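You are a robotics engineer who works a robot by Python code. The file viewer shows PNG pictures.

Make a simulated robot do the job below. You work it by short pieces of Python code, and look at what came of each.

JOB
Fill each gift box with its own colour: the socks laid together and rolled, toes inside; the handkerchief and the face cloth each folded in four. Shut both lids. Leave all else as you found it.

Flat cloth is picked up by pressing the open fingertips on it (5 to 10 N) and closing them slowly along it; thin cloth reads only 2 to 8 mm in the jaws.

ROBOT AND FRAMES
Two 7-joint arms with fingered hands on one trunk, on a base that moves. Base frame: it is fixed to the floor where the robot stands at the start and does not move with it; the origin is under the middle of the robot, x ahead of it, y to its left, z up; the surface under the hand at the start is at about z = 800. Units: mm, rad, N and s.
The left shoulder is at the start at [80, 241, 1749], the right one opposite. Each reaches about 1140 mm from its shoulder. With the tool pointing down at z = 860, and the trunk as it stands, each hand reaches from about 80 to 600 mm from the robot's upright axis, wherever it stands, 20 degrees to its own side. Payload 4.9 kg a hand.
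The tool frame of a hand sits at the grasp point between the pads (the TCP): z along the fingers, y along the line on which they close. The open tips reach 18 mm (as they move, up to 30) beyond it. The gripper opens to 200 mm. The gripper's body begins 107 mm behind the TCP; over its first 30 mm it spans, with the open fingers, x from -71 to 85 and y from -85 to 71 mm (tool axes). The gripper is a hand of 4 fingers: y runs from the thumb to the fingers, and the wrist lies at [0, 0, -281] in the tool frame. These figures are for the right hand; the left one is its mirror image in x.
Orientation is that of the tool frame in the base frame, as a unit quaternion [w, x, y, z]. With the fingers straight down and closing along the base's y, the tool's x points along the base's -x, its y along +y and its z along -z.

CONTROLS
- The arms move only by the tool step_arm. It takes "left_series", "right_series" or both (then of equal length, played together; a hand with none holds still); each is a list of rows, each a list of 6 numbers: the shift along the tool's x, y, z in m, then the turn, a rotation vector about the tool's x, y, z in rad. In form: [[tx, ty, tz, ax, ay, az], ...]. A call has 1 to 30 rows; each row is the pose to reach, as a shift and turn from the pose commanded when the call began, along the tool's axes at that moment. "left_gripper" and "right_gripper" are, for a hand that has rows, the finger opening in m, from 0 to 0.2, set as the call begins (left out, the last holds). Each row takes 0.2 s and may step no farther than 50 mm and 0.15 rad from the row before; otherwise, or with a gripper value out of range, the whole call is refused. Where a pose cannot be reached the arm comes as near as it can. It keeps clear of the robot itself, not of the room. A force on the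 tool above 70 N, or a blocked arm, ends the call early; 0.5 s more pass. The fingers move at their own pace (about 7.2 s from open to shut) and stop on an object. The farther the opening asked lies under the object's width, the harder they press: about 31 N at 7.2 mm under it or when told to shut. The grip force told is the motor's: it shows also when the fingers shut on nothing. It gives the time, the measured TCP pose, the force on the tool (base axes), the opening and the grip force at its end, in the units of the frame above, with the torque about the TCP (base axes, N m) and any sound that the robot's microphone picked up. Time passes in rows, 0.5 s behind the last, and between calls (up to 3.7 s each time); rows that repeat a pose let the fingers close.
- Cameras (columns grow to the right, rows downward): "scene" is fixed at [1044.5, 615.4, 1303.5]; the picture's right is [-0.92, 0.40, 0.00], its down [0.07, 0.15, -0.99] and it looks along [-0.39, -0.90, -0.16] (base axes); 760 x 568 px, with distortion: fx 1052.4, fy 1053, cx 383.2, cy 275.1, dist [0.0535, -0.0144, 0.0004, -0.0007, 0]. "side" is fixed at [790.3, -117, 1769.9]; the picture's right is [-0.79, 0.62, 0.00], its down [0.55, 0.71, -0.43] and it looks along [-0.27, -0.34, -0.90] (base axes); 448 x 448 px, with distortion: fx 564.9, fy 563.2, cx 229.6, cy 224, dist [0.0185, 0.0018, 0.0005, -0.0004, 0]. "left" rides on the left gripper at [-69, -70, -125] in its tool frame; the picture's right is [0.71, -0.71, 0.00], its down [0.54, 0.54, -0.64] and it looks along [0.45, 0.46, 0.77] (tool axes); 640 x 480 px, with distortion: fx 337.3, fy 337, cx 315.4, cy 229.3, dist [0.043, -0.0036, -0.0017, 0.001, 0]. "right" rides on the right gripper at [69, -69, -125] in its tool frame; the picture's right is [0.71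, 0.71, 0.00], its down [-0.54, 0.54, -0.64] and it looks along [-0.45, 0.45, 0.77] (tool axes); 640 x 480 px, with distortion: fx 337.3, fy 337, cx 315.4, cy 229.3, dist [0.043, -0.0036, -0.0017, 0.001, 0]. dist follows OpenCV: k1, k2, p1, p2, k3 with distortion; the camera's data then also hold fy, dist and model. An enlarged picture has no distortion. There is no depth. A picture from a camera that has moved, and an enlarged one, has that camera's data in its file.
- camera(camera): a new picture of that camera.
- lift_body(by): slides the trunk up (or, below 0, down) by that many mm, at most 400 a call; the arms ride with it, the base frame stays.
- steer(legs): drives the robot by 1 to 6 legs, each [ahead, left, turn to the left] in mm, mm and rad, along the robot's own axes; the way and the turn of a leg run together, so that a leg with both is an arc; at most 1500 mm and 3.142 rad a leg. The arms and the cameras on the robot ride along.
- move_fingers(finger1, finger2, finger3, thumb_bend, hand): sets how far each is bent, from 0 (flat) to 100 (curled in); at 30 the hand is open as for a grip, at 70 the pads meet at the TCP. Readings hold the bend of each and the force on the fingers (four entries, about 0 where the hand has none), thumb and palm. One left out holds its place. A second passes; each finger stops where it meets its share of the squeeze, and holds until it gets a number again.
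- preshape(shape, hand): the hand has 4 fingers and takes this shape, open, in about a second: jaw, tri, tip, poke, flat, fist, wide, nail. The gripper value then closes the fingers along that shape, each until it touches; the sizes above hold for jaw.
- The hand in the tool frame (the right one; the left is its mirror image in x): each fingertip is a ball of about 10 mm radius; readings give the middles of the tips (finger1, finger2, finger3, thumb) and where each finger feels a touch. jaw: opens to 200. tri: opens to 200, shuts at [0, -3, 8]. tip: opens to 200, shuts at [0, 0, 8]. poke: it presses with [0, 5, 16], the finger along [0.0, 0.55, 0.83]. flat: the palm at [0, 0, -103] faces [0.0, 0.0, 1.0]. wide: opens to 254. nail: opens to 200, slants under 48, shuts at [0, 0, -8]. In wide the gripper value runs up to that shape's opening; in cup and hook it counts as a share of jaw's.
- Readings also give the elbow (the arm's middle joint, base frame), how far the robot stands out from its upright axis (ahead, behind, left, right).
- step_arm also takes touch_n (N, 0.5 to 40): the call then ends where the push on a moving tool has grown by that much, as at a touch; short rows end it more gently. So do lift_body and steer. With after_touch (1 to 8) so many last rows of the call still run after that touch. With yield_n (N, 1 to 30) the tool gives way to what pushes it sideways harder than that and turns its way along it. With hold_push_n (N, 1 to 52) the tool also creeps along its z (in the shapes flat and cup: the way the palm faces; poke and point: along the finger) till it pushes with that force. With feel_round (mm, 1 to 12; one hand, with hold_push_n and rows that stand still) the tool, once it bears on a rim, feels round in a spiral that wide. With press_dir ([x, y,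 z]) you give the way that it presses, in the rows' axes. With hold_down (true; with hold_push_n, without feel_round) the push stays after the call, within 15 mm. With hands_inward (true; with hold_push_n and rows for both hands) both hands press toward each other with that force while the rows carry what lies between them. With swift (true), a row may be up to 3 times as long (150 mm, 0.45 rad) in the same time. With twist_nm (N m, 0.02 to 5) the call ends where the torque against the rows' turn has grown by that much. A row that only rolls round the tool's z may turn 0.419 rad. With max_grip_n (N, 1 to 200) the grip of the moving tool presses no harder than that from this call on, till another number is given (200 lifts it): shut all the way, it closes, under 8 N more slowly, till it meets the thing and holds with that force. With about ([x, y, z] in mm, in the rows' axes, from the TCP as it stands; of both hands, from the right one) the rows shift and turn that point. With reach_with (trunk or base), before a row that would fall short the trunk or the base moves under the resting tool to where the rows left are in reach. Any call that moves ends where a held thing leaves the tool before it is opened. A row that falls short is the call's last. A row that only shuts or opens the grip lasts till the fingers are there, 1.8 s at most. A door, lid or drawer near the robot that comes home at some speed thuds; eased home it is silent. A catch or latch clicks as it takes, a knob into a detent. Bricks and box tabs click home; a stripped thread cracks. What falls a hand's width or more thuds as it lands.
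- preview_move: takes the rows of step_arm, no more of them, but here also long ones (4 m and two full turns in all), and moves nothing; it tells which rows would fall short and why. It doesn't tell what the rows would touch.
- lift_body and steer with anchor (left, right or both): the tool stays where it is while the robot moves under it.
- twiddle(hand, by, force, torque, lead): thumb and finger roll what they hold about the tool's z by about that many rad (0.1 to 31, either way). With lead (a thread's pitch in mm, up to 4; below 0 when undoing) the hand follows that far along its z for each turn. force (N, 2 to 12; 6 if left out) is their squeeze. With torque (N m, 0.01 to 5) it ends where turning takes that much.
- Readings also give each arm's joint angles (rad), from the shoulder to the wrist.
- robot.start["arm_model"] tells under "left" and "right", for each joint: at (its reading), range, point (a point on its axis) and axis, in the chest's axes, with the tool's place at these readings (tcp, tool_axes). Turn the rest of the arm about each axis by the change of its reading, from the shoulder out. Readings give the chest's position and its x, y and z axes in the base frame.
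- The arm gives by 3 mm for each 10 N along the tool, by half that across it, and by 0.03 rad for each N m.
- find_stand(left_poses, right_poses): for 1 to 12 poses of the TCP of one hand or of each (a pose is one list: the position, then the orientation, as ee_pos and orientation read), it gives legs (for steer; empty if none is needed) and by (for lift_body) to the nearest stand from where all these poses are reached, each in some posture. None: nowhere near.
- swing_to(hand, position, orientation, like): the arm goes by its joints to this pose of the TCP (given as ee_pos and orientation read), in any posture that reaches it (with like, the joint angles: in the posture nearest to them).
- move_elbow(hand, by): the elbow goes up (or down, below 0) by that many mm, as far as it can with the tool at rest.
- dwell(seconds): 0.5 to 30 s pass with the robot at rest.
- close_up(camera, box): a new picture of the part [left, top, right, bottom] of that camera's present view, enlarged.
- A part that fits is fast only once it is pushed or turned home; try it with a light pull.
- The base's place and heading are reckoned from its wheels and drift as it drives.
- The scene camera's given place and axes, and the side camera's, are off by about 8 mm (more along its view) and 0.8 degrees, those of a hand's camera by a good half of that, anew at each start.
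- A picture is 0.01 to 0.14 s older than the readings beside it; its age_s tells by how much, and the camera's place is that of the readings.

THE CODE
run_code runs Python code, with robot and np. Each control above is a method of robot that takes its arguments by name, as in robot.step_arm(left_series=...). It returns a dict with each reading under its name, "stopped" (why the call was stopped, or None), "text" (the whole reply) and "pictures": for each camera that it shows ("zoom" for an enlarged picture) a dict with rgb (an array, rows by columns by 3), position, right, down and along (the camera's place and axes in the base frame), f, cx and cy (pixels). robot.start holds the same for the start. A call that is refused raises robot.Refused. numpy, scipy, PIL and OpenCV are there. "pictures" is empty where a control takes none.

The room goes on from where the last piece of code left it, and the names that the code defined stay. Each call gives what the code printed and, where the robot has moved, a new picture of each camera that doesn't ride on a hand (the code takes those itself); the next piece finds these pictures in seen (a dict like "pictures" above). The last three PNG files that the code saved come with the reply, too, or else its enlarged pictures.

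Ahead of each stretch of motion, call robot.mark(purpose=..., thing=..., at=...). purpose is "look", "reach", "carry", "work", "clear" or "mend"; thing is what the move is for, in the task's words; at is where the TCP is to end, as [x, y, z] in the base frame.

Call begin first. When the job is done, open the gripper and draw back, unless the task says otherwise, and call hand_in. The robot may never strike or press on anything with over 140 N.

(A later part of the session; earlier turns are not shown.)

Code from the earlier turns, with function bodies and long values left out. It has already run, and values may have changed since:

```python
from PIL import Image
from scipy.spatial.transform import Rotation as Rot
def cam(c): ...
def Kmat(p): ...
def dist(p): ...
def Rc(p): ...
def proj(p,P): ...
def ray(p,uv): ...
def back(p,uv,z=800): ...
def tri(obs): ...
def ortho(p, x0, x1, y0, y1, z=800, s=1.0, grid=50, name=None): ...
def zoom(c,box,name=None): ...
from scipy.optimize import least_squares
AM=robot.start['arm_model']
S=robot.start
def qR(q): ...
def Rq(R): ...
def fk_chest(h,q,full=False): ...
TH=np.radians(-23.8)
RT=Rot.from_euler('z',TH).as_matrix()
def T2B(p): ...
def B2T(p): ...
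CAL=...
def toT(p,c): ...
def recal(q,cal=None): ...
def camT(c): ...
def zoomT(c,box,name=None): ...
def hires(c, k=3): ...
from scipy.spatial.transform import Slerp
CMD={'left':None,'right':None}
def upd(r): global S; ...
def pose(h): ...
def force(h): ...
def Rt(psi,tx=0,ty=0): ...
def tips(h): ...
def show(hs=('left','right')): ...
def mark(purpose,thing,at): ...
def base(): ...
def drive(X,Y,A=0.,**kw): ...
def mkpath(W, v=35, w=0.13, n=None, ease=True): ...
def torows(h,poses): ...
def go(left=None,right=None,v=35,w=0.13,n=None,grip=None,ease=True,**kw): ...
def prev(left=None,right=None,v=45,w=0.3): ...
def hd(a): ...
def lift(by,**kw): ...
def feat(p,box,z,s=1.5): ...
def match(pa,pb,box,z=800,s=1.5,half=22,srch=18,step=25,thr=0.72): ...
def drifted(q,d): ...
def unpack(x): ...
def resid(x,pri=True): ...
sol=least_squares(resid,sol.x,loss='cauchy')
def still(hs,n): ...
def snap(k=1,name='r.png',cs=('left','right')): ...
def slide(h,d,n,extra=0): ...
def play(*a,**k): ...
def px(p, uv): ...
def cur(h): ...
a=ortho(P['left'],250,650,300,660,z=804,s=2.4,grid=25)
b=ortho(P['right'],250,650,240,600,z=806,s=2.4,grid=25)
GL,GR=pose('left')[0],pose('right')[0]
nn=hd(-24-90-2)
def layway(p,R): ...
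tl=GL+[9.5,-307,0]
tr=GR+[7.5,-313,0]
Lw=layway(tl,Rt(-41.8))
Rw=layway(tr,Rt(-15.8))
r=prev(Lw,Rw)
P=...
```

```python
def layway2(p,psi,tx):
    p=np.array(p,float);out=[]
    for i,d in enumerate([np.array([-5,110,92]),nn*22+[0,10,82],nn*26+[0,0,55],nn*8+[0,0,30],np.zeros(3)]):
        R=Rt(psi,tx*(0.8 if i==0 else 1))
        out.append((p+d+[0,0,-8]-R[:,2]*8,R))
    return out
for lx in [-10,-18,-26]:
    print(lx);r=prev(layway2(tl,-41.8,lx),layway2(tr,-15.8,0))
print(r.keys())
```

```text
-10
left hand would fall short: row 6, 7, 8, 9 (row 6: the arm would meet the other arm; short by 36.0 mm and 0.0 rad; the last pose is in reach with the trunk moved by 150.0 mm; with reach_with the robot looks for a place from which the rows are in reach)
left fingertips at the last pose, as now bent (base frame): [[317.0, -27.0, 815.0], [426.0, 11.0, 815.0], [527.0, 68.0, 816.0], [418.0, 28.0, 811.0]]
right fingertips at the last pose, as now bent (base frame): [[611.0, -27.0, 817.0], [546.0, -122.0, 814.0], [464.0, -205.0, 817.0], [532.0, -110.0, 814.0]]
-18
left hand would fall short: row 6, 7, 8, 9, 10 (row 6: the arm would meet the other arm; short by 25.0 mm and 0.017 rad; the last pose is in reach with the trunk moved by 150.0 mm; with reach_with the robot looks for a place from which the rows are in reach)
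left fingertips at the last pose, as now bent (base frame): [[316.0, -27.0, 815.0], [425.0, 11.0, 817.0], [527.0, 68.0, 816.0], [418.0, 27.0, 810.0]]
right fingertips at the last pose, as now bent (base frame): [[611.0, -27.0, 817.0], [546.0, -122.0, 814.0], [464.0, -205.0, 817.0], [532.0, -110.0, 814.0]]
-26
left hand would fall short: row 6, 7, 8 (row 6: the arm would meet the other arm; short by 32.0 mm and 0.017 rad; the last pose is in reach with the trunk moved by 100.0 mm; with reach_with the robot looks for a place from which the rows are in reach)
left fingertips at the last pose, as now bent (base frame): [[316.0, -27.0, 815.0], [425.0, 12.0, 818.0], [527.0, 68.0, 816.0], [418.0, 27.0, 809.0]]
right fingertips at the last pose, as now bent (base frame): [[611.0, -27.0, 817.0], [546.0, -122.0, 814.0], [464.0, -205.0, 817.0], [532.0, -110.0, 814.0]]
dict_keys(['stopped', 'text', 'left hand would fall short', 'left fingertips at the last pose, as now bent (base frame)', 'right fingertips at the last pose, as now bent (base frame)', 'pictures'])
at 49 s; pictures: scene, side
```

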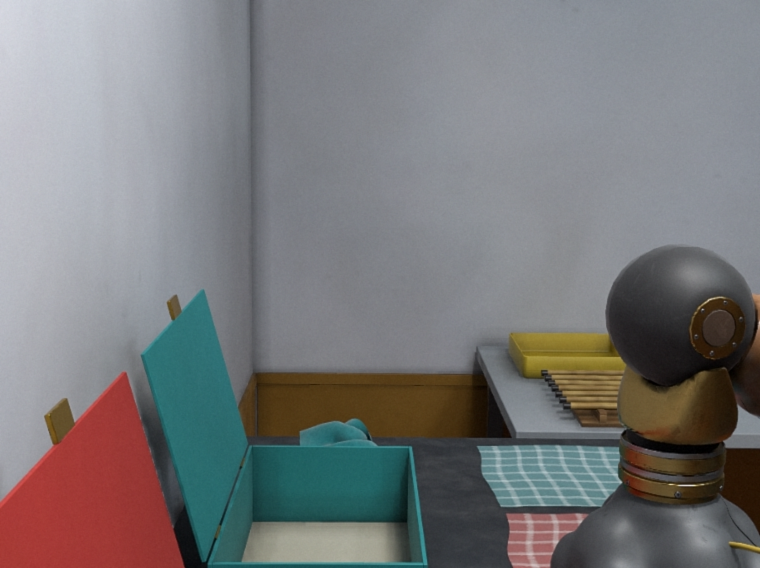

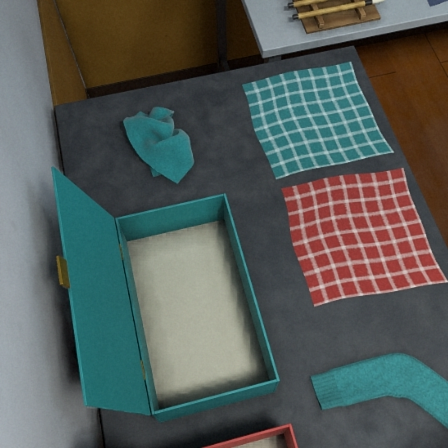

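```python
def resid2(x): return np.r_[resid(x),(x[21]-0.0)/0.3]
sol=least_squares(resid2,sol.x,loss='soft_l1');print(sol.x.round(1),np.percentile(np.abs(resid(sol.x,False))*.7,[50,90]))
cal,DR,W,ZT=unpack(sol.x);ZT=800.
CAL.update(cal);REF={k:W[k] for k in ['l0','r0','l1','r1','l2','r2','s']}
OFF=np.zeros(3)
def T2B(p): return np.asarray(p,float)@RT.T+OFF
def B2T(p): return (np.asarray(p,float)-OFF)@RT
def force(h): return np.asarray(S[h+'_wrist_force'],float)@RT
SIDE={k:W['s'][k] for k in ['position','right','down','along']}
def toT(p,c):
    q=dict(p);q['cam']=c
    if c=='side': q.update(SIDE);return q
    q['position']=B2T(p['position'])
    for k in ['right','down','along']: q[k]=np.asarray(p[k],float)@RT
    q['raw']={k:q[k].copy() for k in ['position','right','down','along']}
    return recal(q)
def register(views,box=(250,940,-620,760),apply=True,srch=22):
    global RT,OFF,TH
    A=[];B=[]
    for q in views:
        for k,rq in REF.items():
            m=match(q,rq,box,thr=0.62,srch=srch)
            if len(m): A.append(back(q,m[:,0],ZT)[:,:2]);B.append(back(rq,m[:,1],ZT)[:,:2])
    if not A: print('no matches');return None
    A=np.vstack(A);B=np.vstack(B);c=A.mean(0)
    def f(x):
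        a=x[2]/1000;R=np.array([[np.cos(a),-np.sin(a)],[np.sin(a),np.cos(a)]]);return np.r_[((A-c)@R.T+c+x[:2]-B).ravel(),x[2]/15]
    s=least_squares(f,np.r_[np.median(B-A,0),0],loss='cauchy');e=np.linalg.norm(f(s.x)[:-1].reshape(-1,2),axis=1)
    print('register n',len(A),'inl',(e<1.5).sum(),'shift',s.x.round(1),'at',c.round(),'spread',A[e<1.5].std(0).round())
    if apply and (e<1.5).sum()>=6:
        a=s.x[2]/1000;Rz=Rot.from_euler('z',a).as_matrix();c3=np.r_[c,0];t=c3+np.r_[s.x[:2],0]-Rz@c3
        # newT = Rz@oldT + t
        RT=RT@Rz.T;OFF=OFF-RT@t;TH=TH-a;CMD['left']=CMD['right']=None
    return s.x
mark('carry','teal sock',tl)
r=drive(-12,100,0);show()
P=snap(3);register([P['left'],P['right']]);show()
```

```text
[  1.7  -3.   -7.7   9.    2.7   0.2   4.    0.3  -2.9  -0.2 -10.7  -5.8
  -0.8   1.8  -6.4  -3.5  -1.9   7.8   2.7  -0.5  12.5  -0. ] [0.26512724 0.95698633]
base [-1.00700e+01  1.01137e+02  3.00000e-03] None
t 51.6 stopped None
left [375.5 211.3 909. ] psi -41.2 z [ 0.02  0.02 -1.  ] F [ 1.7 -0.   1.9] w 0.0 gf 31.1 ff [0.1, 0.0, 0.1, 0.0, 0.1, 0.0]
   tips [[-115.5, -0.3, 6.2], [0.6, 10.3, 7.7], [116.5, -0.2, 6.7], [0.7, -9.2, 9.5]] q [0.977, 0.932, -2.131, 2.262, 0.728, -1.642, 0.724] el [ 288.  611. 1200.]
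right [536.  137.3 909. ] psi -15.2 z [ 0.    0.02 -1.  ] F [1.  0.3 2.3] w 0.0 gf 30.8 ff [0.0, 0.1, 0.1, 0.1, 0.0, 0.0]
   tips [[114.8, 0.6, 6.3], [-0.4, 11.0, 8.5], [-116.1, -0.2, 6.2], [0.2, -7.7, 9.2]] q [-1.267, 0.34, 0.925, 1.768, -0.274, -1.951, 0.536] el [ 151.   16. 1071.]
register n 57 inl 49 shift [-0.8 -3.  -1.6] at [587. -53.] spread [ 87. 188.]
t 51.6 stopped None
left [375.1 208.7 909. ] psi -41.3 z [ 0.02  0.02 -1.  ] F [ 1.7 -0.   1.9] w 0.0 gf 31.1 ff [0.1, 0.0, 0.1, 0.0, 0.1, 0.0]
   tips [[-115.5, -0.3, 6.2], [0.6, 10.3, 7.7], [116.5, -0.2, 6.7], [0.7, -9.2, 9.5]] q [0.977, 0.932, -2.131, 2.262, 0.728, -1.642, 0.724] el [ 288.  609. 1200.]
right [535.5 134.4 909. ] psi -15.3 z [ 0.    0.02 -1.  ] F [1.  0.3 2.3] w 0.0 gf 30.8 ff [0.0, 0.1, 0.1, 0.1, 0.0, 0.0]
   tips [[114.8, 0.6, 6.3], [-0.4, 11.0, 8.5], [-116.1, -0.2, 6.2], [0.2, -7.7, 9.2]] q [-1.267, 0.34, 0.925, 1.768, -0.274, -1.951, 0.536] el [ 151.   14. 1071.]
at 52 s; pictures: scene, side, r.png
```

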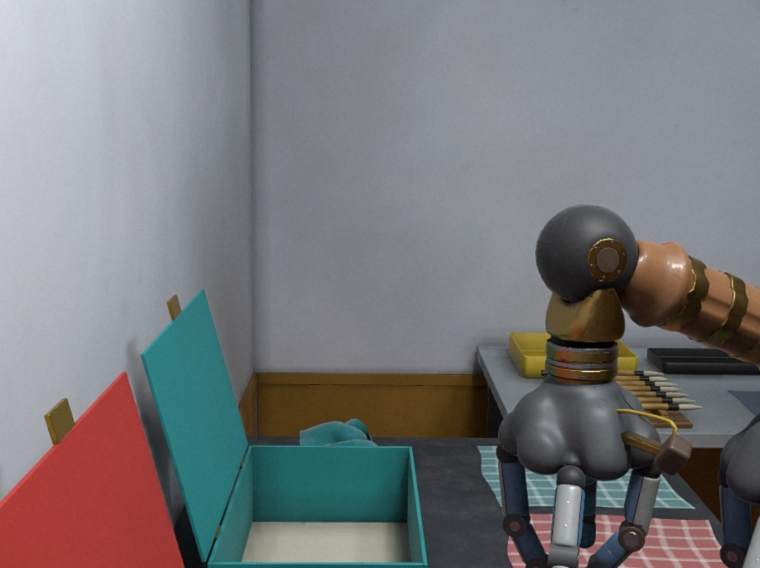

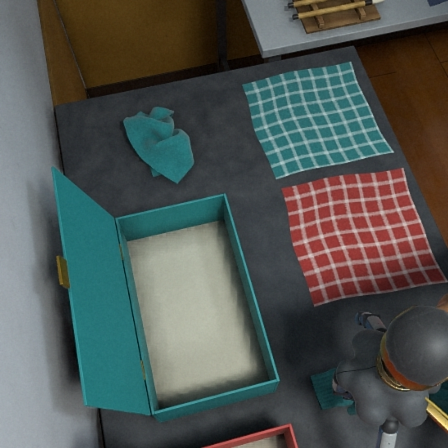

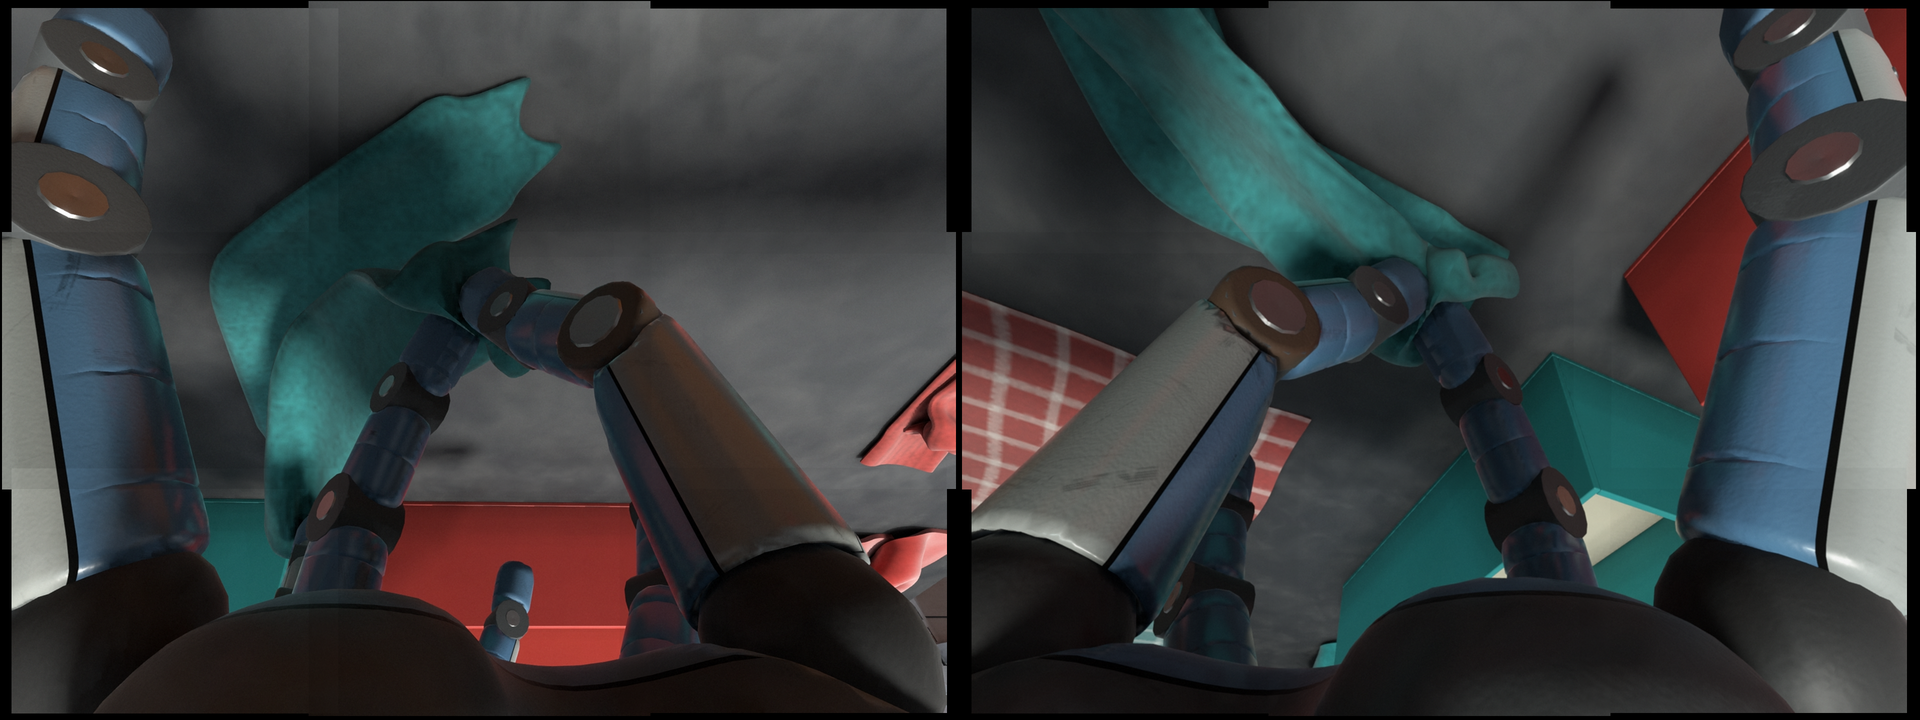

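```python
Lw=layway(tl,Rt(-41.8))[1:];Rw=layway(tr,Rt(-15.8))[1:]
r=prev(Lw,Rw)
if 'every row is in reach' in r['text']:
    go(Lw,Rw,v=14);show();P=snap(2)
```

```text
every row is in reach
left fingertips at the last pose, as now bent (base frame): [[319.0, -26.0, 817.0], [427.0, 13.0, 816.0], [529.0, 70.0, 818.0], [420.0, 30.0, 814.0]]
right fingertips at the last pose, as now bent (base frame): [[613.0, -24.0, 818.0], [548.0, -120.0, 815.0], [466.0, -202.0, 817.0], [533.0, -108.0, 815.0]]
t 54.9 stopped None
left [378.3 188.4 823.7] psi -41.6 z [-0. -0. -1.] F [-0.6 -0.1  0.7] w 0.0 gf 30.9 ff [0.0, 0.0, 0.0, 0.1, 0.0, 0.0]
   tips [[-115.5, -0.3, 6.2], [0.6, 10.3, 7.7], [116.5, -0.2, 6.7], [0.7, -9.2, 9.5]] q [0.953, 0.86, -2.208, 2.068, 0.656, -1.482, 0.67] el [ 279.  586. 1174.]
right [537.8 112.8 824. ] psi -15.7 z [ 0.  0. -1.] F [-0.1  1.6  2.4] w 0.0 gf 31.1 ff [0.1, 0.0, 0.1, 0.0, 0.0, 0.1]
   tips [[114.8, 0.6, 6.3], [0.6, 11.2, 9.5], [-116.1, -0.2, 6.2], [0.0, -8.4, 8.9]] q [-1.255, 0.26, 0.93, 1.632, -0.211, -1.778, 0.572] el [ 142.  -19. 1058.]
at 55 s; pictures: scene, side, r.png
```

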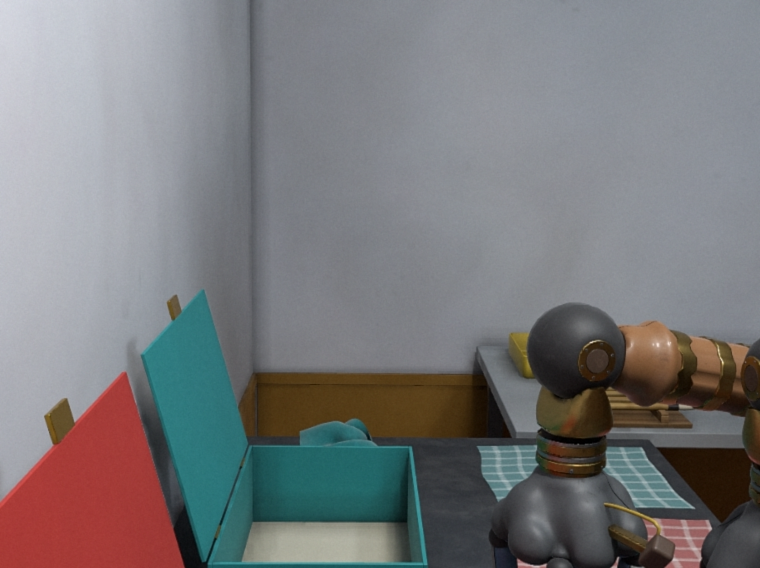

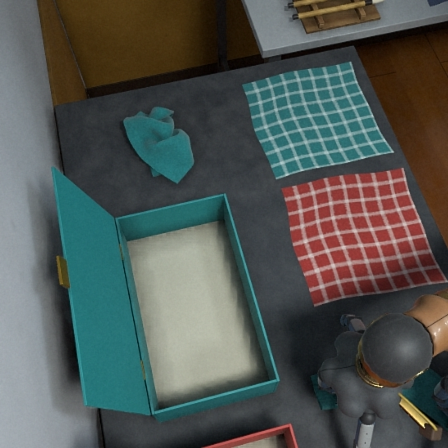

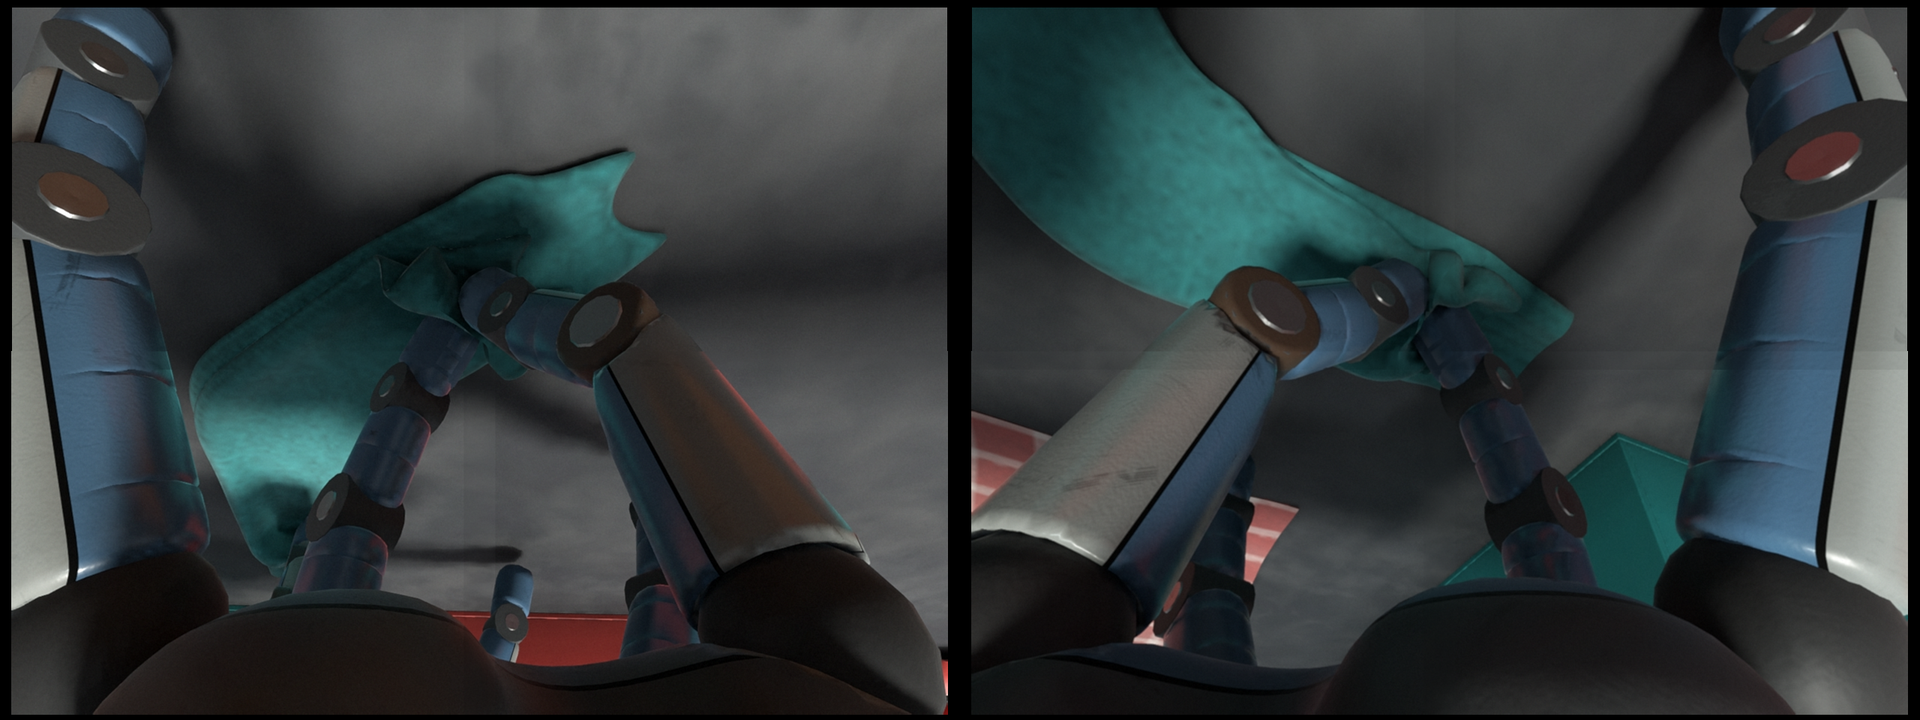

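```python
mark('clear','teal sock',[366,202,880])
def rel(h,d):
    p,R=cur(h);d=np.asarray(d,float)
    return [(p+d*f+[0,0,-1.0],R) for f in [0.05,.2,.37,.54,.71,.88,1,1]]+[(p+d+[0,0,z],R) for z in [8,24,42,54,58]]
r=play({'left':rel('left',-hd(-50)*19),'right':rel('right',hd(-8)*19)},grip={'left':40,'right':40})
show();P=snap(2)
a=ortho(P['left'],250,650,0,360,z=808,s=2.4,grid=25);b=ortho(P['right'],250,650,-60,300,z=808,s=2.4,grid=25)
Image.fromarray(np.hstack([a,b])).save('o.png')
```

```text
t 58.4 stopped None
left [365.7 202.9 881.2] psi -41.7 z [-0. -0. -1.] F [0.4 0.4 0.6] w 38.9 gf 0.1 ff [0.0, 0.0, 0.1, 0.1, 0.0, 0.0]
   tips [[-145.7, 0.5, -13.1], [-0.4, 30.4, 8.7], [143.8, 0.0, -10.6], [-0.4, -29.0, 8.7]] q [0.991, 0.913, -2.182, 2.22, 0.702, -1.576, 0.709] el [ 280.  608. 1192.]
right [556.9 109.7 881.4] psi -15.6 z [ 0.  0. -1.] F [ 1.5 -1.9  0.7] w 40.3 gf 0.0 ff [0.0, 0.1, 0.0, 0.0, 0.1, 0.0]
   tips [[143.8, -0.8, -11.3], [0.2, 30.4, 7.2], [-146.5, 0.3, -13.0], [0.3, -30.5, 8.0]] q [-1.203, 0.339, 0.923, 1.696, -0.281, -1.888, 0.492] el [ 161.    9. 1071.]
at 58 s; pictures: scene, side, r.png, o.png
```

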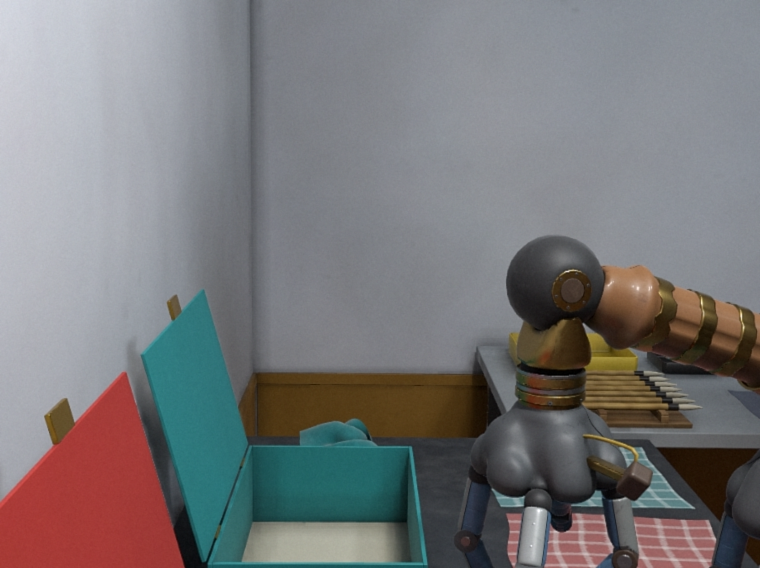

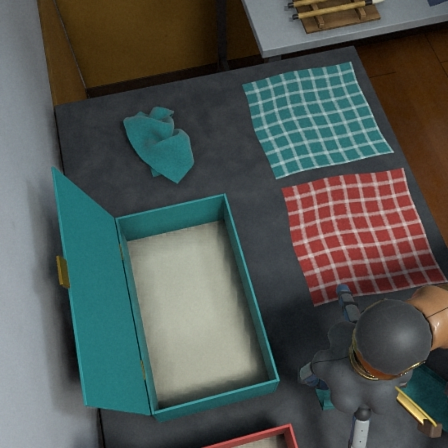

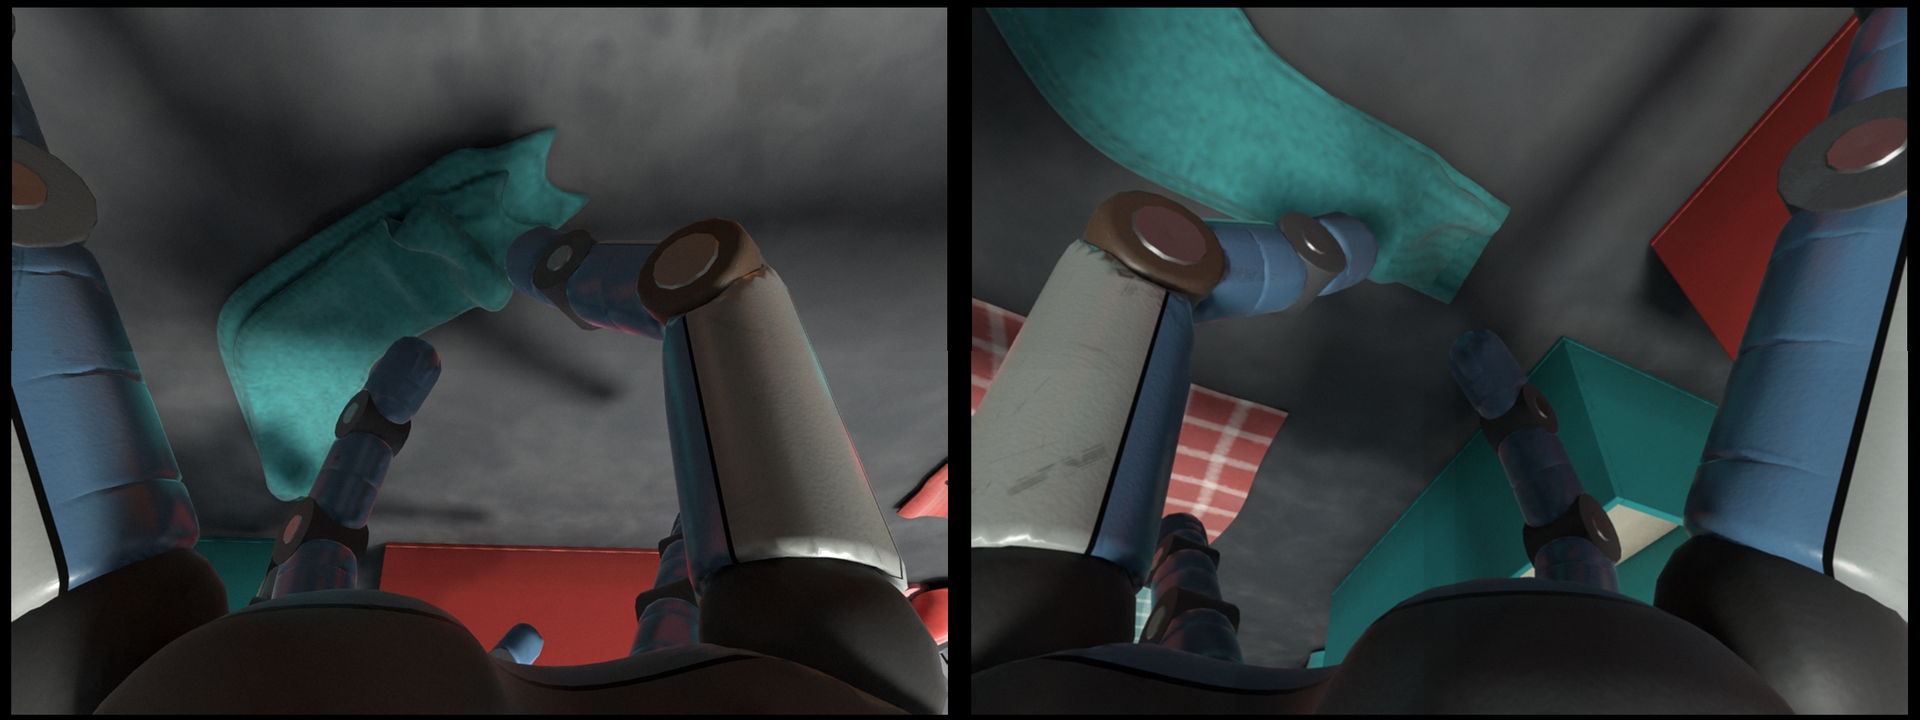

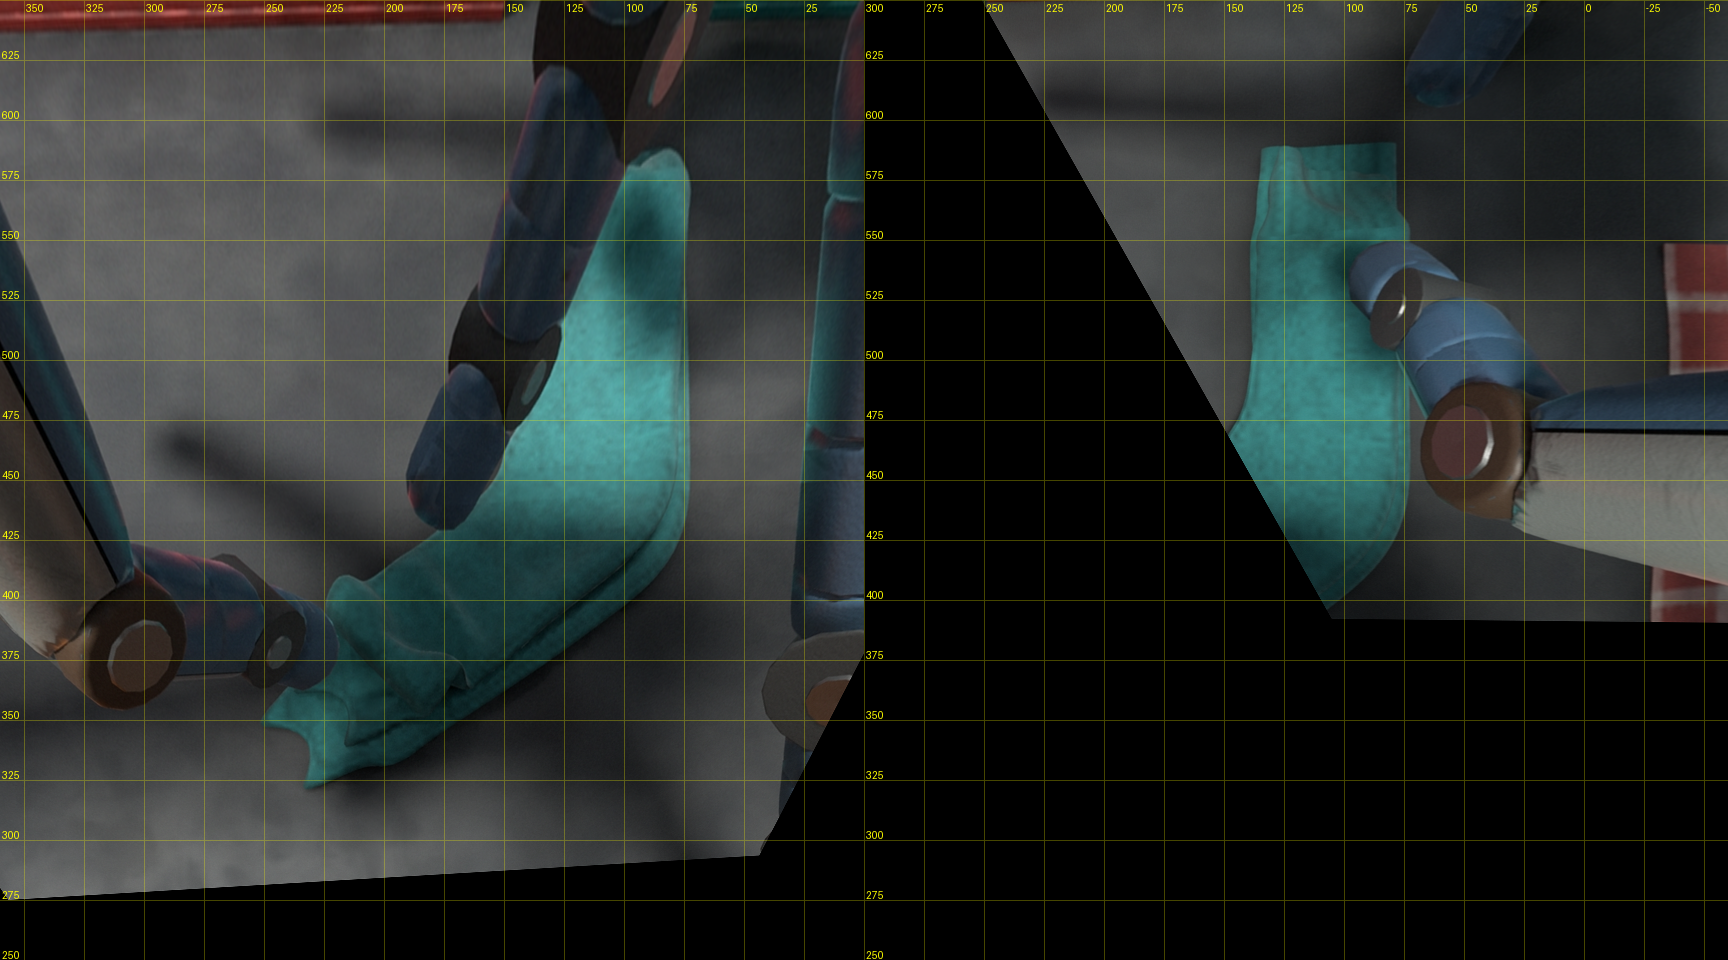

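```python
def PM(M,psi,tx,ty=0):
    R=Rt(psi,tx,ty);return (np.asarray(M,float)-8*R[:,2],R)
def prevrows(left=None,right=None):
    W={h:x for h,x in (('left',left),('right',right)) if x is not None}
    r=robot.preview_move(**{h+'_series':torows(h,W[h]) for h in W});print('\n'.join(l for l in r['text'].split('\n') if 'fingertips' not in l));return r
def strokes(b=-38,f=48):
    out=[]
    for (x,y,psi) in [(355,215,-56),(400,150,-56),(435,115,-25),(470,105,0),(520,105,0)]:
        out+=[PM([x,y,825],psi,0),PM([x,y,825],psi,b),PM([x,y,830],psi,0),PM([x,y,830],psi,f)]
    return out
st=strokes()
parkR=[([500,-250,950],Rt(-15))]*len(st)
print('left rolls');prevrows([cur('left')]+st,[parkR[0]]+parkR)
parkL=[([380,600,980],Rt(-42))]*len(st)
print('right rolls');prevrows([parkL[0]]+parkL,[cur('right')]+st)
```

```text
left rolls
left hand would fall short: row 3, 4 (row 3: joint 3 at its end (1 is at the shoulder); short by 2.0 mm and 0.209 rad; another posture of the arm reaches the last pose; with reach_with the robot looks for a place from which the rows are in reach)
right rolls
right hand would fall short: row 13 (row 13: joint 6 at its end (1 is at the shoulder); short by 4.0 mm and 0.541 rad; another posture of the arm reaches the last pose; with reach_with the robot looks for a place from which the rows are in reach)
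at 58 s; pictures: scene, side
```

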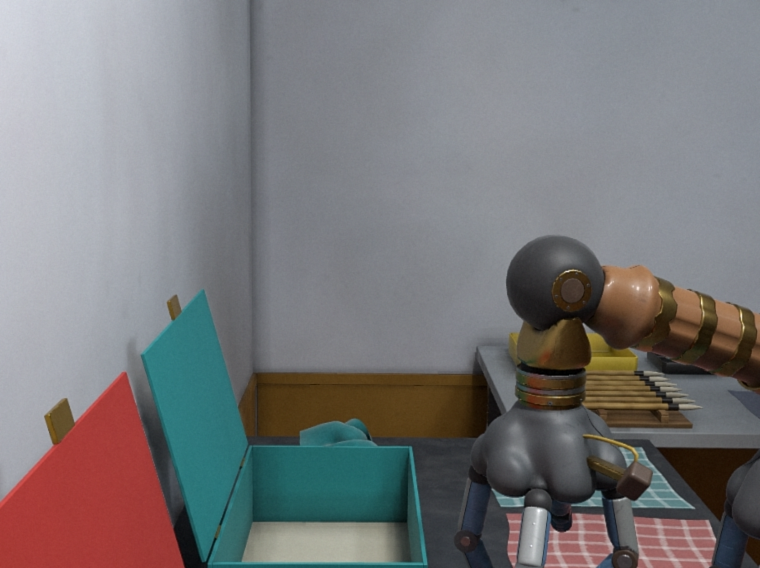

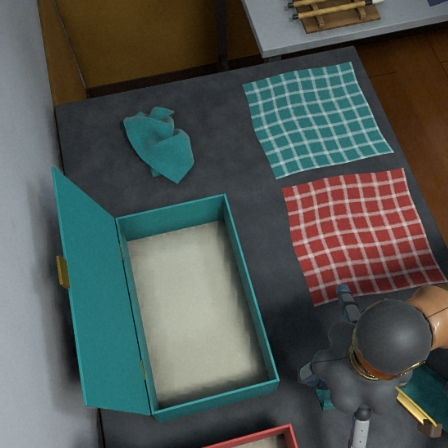

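```python
def chestT():
    return B2T(S['chest position']),RT.T@np.array(S['chest axes']).T
def _rv(a,t):
    K=np.array([[0,-a[2],a[1]],[a[2],0,-a[0]],[-a[1],a[0],0]]);return np.eye(3)+np.sin(t)*K+(1-np.cos(t))*K@K
ARM={h:dict(ax=[np.array(a)/np.linalg.norm(a) for a in AM[h]['axis']],pt=np.array(AM[h]['point']),at=np.array(AM[h]['at']),lim=np.array(AM[h]['range']),tcp=np.array(AM[h]['tcp']),T=np.array(AM[h]['tool_axes']).T) for h in AM}
def fkJ(h,q,ch=None):
    m=ARM[h];c,C=ch or chestT();R=C.copy();t=c.copy();pts=[];axs=[]
    for i in range(7):
        pts.append(R@m['pt'][i]+t);axs.append(R@m['ax'][i])
        Ri=_rv(m['ax'][i],q[i]-m['at'][i]);t=R@(m['pt'][i]-Ri@m['pt'][i])+t;R=R@Ri
    p=R@m['tcp']+t;pts=np.array(pts);axs=np.array(axs)
    return p,R@m['T'],np.vstack([np.cross(axs,p-pts).T/300,axs.T]),pts
def ik(h,tgt,q0,ch=None,null=0.0,it=40):
    q=np.array(q0,float);lim=ARM[h]['lim']
    for k in range(it):
        p,R,J,pts=fkJ(h,q,ch);U,_,Vt=np.linalg.svd(tgt[1]@R.T)
        e=np.r_[(np.asarray(tgt[0])-p)/300,Rot.from_matrix(U@Vt).as_rotvec()]
        Jp=J.T@np.linalg.inv(J@J.T+1e-4*np.eye(6));dq=Jp@e
        if null:
            g=np.exp(-(q-lim[:,0])/.2)-np.exp(-(lim[:,1]-q)/.2);dq+=(np.eye(7)-Jp@J)@np.clip(g,-3,3)*null
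        q=q+dq*min(1,.3/max(1e-9,np.abs(dq).max()))
        if not null and np.abs(e).max()<1e-4: break
    mg=np.minimum(q-lim[:,0],lim[:,1]-q)
    return q,mg,np.abs(e).max(),pts
def trace(h,poses,q0=None,ch=None,null=0.05,start=None,verbose=True):
    q=np.array(S[h+'_joint angles'] if q0 is None else q0);last=start or fkJ(h,q,ch)[:2];out=[]
    for i,t in enumerate(poses):
        U,_,Vt=np.linalg.svd(last[1]);sl=Slerp([0,1],Rot.from_matrix(np.array([U@Vt,t[1]])));worst=9
        for f in np.linspace(.2,1,5):
            q,mg,e,pts=ik(h,(last[0]*(1-f)+np.asarray(t[0])*f,sl(f).as_matrix()),q,ch,null,it=12)
        last=(np.asarray(t[0],float),t[1]);out.append((q.copy(),mg.min(),e))
        if verbose: print(i,q.round(2),'mg %.2f j%d'%(mg.min(),mg.argmin()+1),'e %.3f'%e,'el',pts[3].round())
    return out
st2=[s for i,s in enumerate(st) if i%2==1]
print('left');_=trace('left',st2)
print('right');_=trace('right',st2)
print('right, other branch');_=trace('right',st2,q0=[0.95,0.86,-2.2,2.07,0.66,-1.48,0.3])
```

```text
left
0 [ 1.45  1.06 -2.66  2.19  0.11 -0.6   0.51] mg -0.10 j3 e 0.000 el [ 131.  715. 1232.]
1 [ 0.25  0.98 -2.04  1.49  1.37 -1.87  0.52] mg 0.13 j6 e 0.000 el [ 424.  401. 1215.]
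2 [ 1.19  1.   -2.54  2.12  0.11 -0.69  0.68] mg 0.03 j3 e 0.000 el [ 220.  672. 1211.]
3 [ 0.02  1.04 -1.99  1.25  1.49 -1.82  0.43] mg 0.19 j6 e 0.000 el [ 444.  317. 1240.]
4 [ 0.8   0.95 -2.48  2.09 -0.15 -1.21  1.54] mg 0.08 j3 e 0.000 el [ 325.  576. 1195.]
5 [ 0.04  1.02 -1.87  0.99  1.71 -1.74  0.6 ] mg 0.27 j6 e 0.000 el [ 443.  326. 1238.]
6 [ 0.41  1.   -2.35  1.98  0.09 -1.53  2.07] mg 0.22 j3 e 0.000 el [ 410.  467. 1218.]
7 [ 0.15  1.01 -1.82  0.92  1.86 -1.63  0.78] mg 0.37 j6 e 0.000 el [ 442.  365. 1236.]
8 [ 0.38  1.08 -2.32  1.91  0.16 -1.43  2.08] mg 0.25 j3 e 0.000 el [ 432.  461. 1246.]
9 [-0.02  1.04 -1.81  0.6   1.95 -1.69  0.6 ] mg 0.32 j6 e 0.000 el [ 447.  302. 1248.]
right
0 [-1.62  0.19  0.49  1.51 -0.7  -1.97  1.95] mg 0.03 j6 e 0.000 el [  82.  -14. 1052.]
1 [-1.17 -0.04  0.75  1.67  0.87 -1.73  1.51] mg 0.27 j6 e 0.000 el [  98. -136. 1037.]
2 [-1.41  0.08  0.36  1.62 -0.66 -1.95  1.86] mg 0.06 j6 e 0.000 el [  95.  -63. 1042.]
3 [-0.95  0.02  0.74  1.62  0.8  -1.89  1.36] mg 0.12 j6 e 0.000 el [ 115. -118. 1039.]
4 [-1.33 -0.17  0.28  1.87 -0.62 -1.64  1.43] mg 0.37 j6 e 0.000 el [  72. -172. 1038.]
5 [-0.68  0.34  0.57  1.26  0.36 -2.22  0.75] mg -0.22 j6 e 0.000 el [ 223.  -39. 1074.]
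6 [-1.01 -0.29  0.14  1.98 -0.48 -1.27  0.93] mg 0.59 j4 e 0.000 el [  27. -213. 1045.]
7 [-0.58  0.54  0.42  0.93  0.03 -2.24  0.32] mg -0.23 j6 e 0.000 el [ 296.   -4. 1120.]
8 [-0.94 -0.21  0.19  1.91 -0.43 -1.23  0.82] mg 0.65 j4 e 0.000 el [  44. -183. 1039.]
9 [-0.49  0.72  0.44  0.62 -0.09 -2.11  0.26] mg -0.10 j6 e 0.000 el [ 361.    3. 1173.]
right, other branch
0 [ 0.99 -0.38 -1.87  1.51 -1.01 -1.78  1.77] mg 0.22 j6 e 0.000 el [   5.   33. 1073.]
1 [ 1.23 -0.31 -1.31  1.67  0.47 -1.97  1.21] mg 0.04 j6 e 0.000 el [6.300e+01 1.000e+00 1.057e+03]
2 [ 0.92 -0.25 -1.77  1.62 -0.91 -1.79  1.7 ] mg 0.22 j6 e 0.000 el [  29.  -16. 1053.]
3 [ 1.55 -0.12 -1.66  1.62  0.67 -1.97  1.27] mg 0.04 j6 e 0.000 el [ 108.  -75. 1042.]
4 [ 0.73  0.43 -2.13  1.87 -0.28 -1.82  1.81] mg 0.19 j6 e 0.000 el [ 218. -220. 1070.]
5 [ 0.5   0.56 -1.31  1.26  1.3  -1.8   1.17] mg 0.20 j6 e 0.000 el [ 303. -216. 1111.]
6 [ 0.83  0.67 -2.29  1.98 -0.18 -1.5   1.6 ] mg 0.27 j3 e 0.000 el [ 265. -304. 1118.]
7 [ 0.18  0.82 -1.44  0.93  1.48 -1.83  0.8 ] mg 0.18 j6 e 0.000 el [ 402. -152. 1184.]
8 [ 0.67  0.8  -2.2   1.91 -0.04 -1.45  1.7 ] mg 0.36 j3 e 0.000 el [ 330. -296. 1158.]
9 [ 0.01  0.95 -1.52  0.62  1.65 -1.78  0.62] mg 0.23 j6 e 0.000 el [ 434.  -96. 1226.]
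at 58 s; pictures: none, as the robot has not moved
```

```python
def PT(which,pt,psi,tx,w,ty=0):
    R=Rt(psi,tx,ty);k={'rear':1,'front':-1,'mid':0}[which]
    M=np.asarray(pt,float)+k*(w/2+10)*R[:,1]
    return (M-8*R[:,2],R)
O=np.array([343,232,0.]);PSI=-56.
def SP(s,z,lat=0): return O+hd(PSI)*s+hd(PSI+90)*lat+[0,0,z]
Lw=[(pose('left')[0]+[0,3,0],Rt(-46)),PT('rear',SP(0,858),PSI,-6,28),PT('rear',SP(0,826),PSI,-10,28)]
Rw=[([535,30,950],Rt(5)),([430,-120,965],Rt(65)),([330,-225,935],Rt(115))]
r=prev(Lw,Rw)
if 'every row is in reach' in r['text']:
    mark('reach','teal socks',Lw[-1][0])
    go(Lw,Rw,v=40,w=0.14,grip={'left':28,'right':170});show();P=snap(2)
```

```text
every row is in reach
left fingertips at the last pose, as now bent (base frame): [[269.0, 30.0, 851.0], [419.0, 24.0, 835.0], [554.0, 82.0, 849.0], [408.0, 81.0, 824.0]]
right fingertips at the last pose, as now bent (base frame): [[69.0, -340.0, 945.0], [212.0, -307.0, 926.0], [359.0, -334.0, 948.0], [214.0, -367.0, 926.0]]
t 62.6 stopped None
left [356.  213.7 837.5] psi -56.0 z [ 0.1  -0.14 -0.98] F [-1.5 -0.2  0.8] w 27.4 gf 0.2 ff [0.0, 0.1, 0.0, 0.0, 0.1, 0.0]
   tips [[-145.7, 0.5, -13.1], [0.2, 23.1, 7.3], [145.8, 0.8, -12.7], [-0.1, -24.3, 8.1]] q [1.096, 0.997, -2.388, 2.215, 0.532, -1.255, 0.497] el [ 254.  648. 1215.]
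right [ 329.5 -225.   934.6] psi 114.9 z [ 0. -0. -1.] F [ 1.4  0.2 -0.1] w 169.2 gf 0.0 ff [0.0, 0.0, 0.0, 0.1, 0.0, 0.0]
   tips [[143.8, -0.8, -11.3], [-0.2, 95.6, 8.1], [-146.5, 0.3, -13.0], [0.7, -95.1, 7.9]] q [-1.574, 0.634, 2.299, 2.423, -0.487, -1.923, -3.012] el [  97.  102. 1107.]
at 63 s; pictures: scene, side, r.png
```

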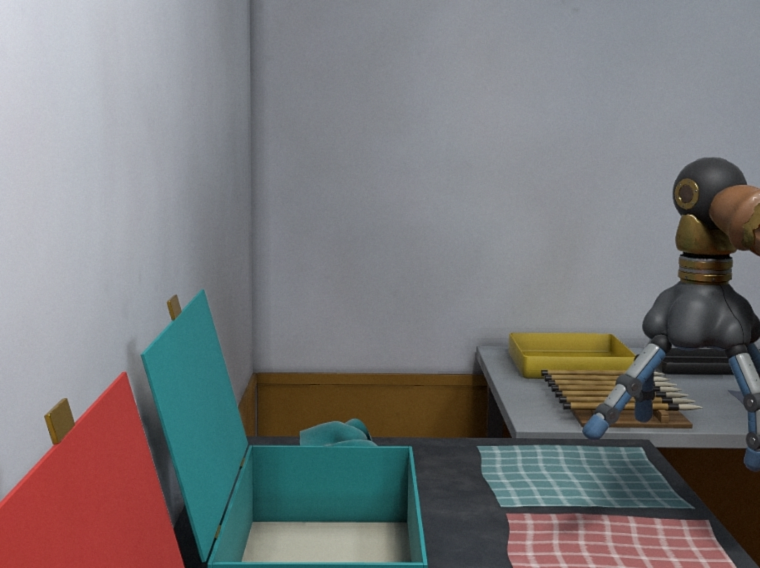

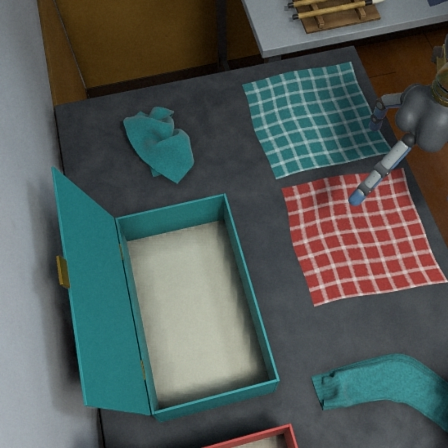

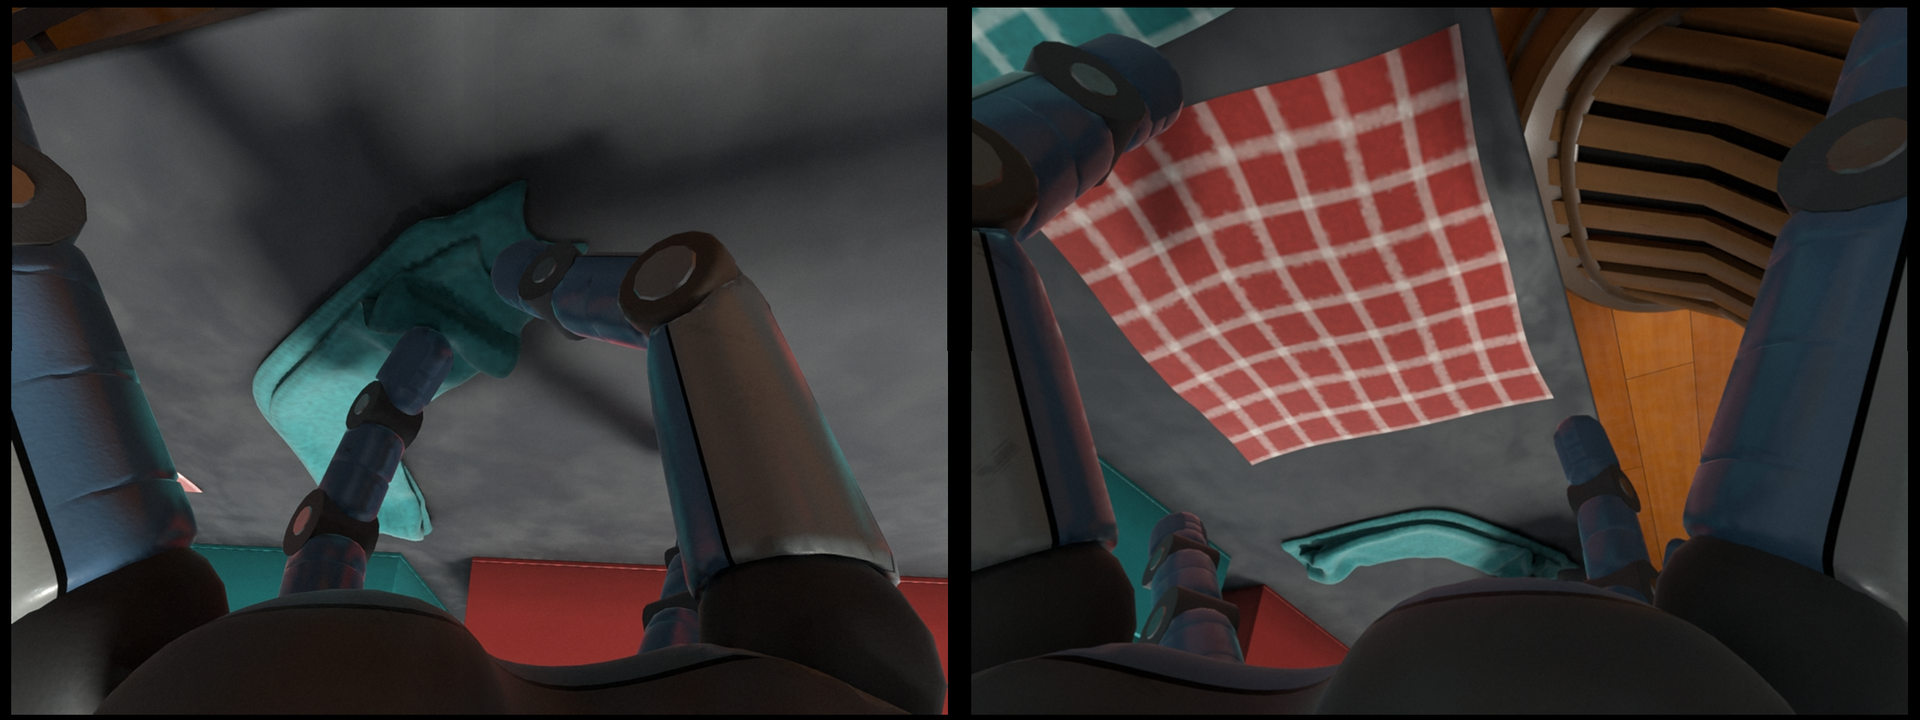

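```python
play(still(['left'],7),hold_push_n=6);show(['left'])
d=hd(PSI)*13+[0,0,-2.3]
play({'left':slide('left',d,5,3)},grip={'left':0},hold_push_n=6);show(['left'])
Pa=snap(1,'a.png')
mark('work','teal socks',SP(72,830))
Lw=[PT('mid',SP(41,838),PSI,6,0),PT('mid',SP(60,846),PSI,32,0),PT('mid',SP(72,832),PSI,48,0)]
go(Lw,v=12,w=0.11);show(['left']);P=snap(2)
```

```text
t 64.2 stopped None
left [356.6 212.3 830. ] psi -56.0 z [ 0.1  -0.14 -0.98] F [-2.6 -0.4  0.9] w 27.4 gf 0.0 ff [0.1, 0.1, 0.1, 0.0, 0.0, 0.0]
   tips [[-145.7, 0.5, -13.1], [0.2, 23.1, 7.3], [145.8, 0.8, -12.7], [-0.1, -24.3, 8.1]] q [1.094, 0.988, -2.393, 2.197, 0.527, -1.244, 0.496] el [ 254.  646. 1212.]
t 66.3 stopped None
left [364.  200.4 824.9] psi -56.0 z [ 0.1  -0.14 -0.98] F [0.  0.2 2.3] w 0.0 gf 31.2 ff [0.0, 0.0, 0.1, 0.0, 0.0, 0.0]
   tips [[-134.6, 0.5, -3.5], [1.3, 5.0, 11.2], [134.0, -0.1, -2.8], [-0.4, -6.9, 8.9]] q [1.065, 0.965, -2.37, 2.168, 0.532, -1.25, 0.492] el [ 260.  635. 1205.]
t 69.2 stopped None
left [386.4 167.5 836.4] psi -55.8 z [-0.42  0.61 -0.67] F [-0.   2.1  1.2] w 0.0 gf 30.8 ff [0.0, 0.0, 0.0, 0.0, 0.0, 0.1]
   tips [[-131.6, 0.6, -2.1], [0.1, 7.0, 11.1], [130.9, 0.2, -1.9], [0.0, -6.3, 8.1]] q [0.101, 1.044, -2.04, 1.363, 1.487, -1.801, 0.48] el [ 446.  344. 1244.]
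at 70 s; pictures: scene, side, a.png, r.png
```

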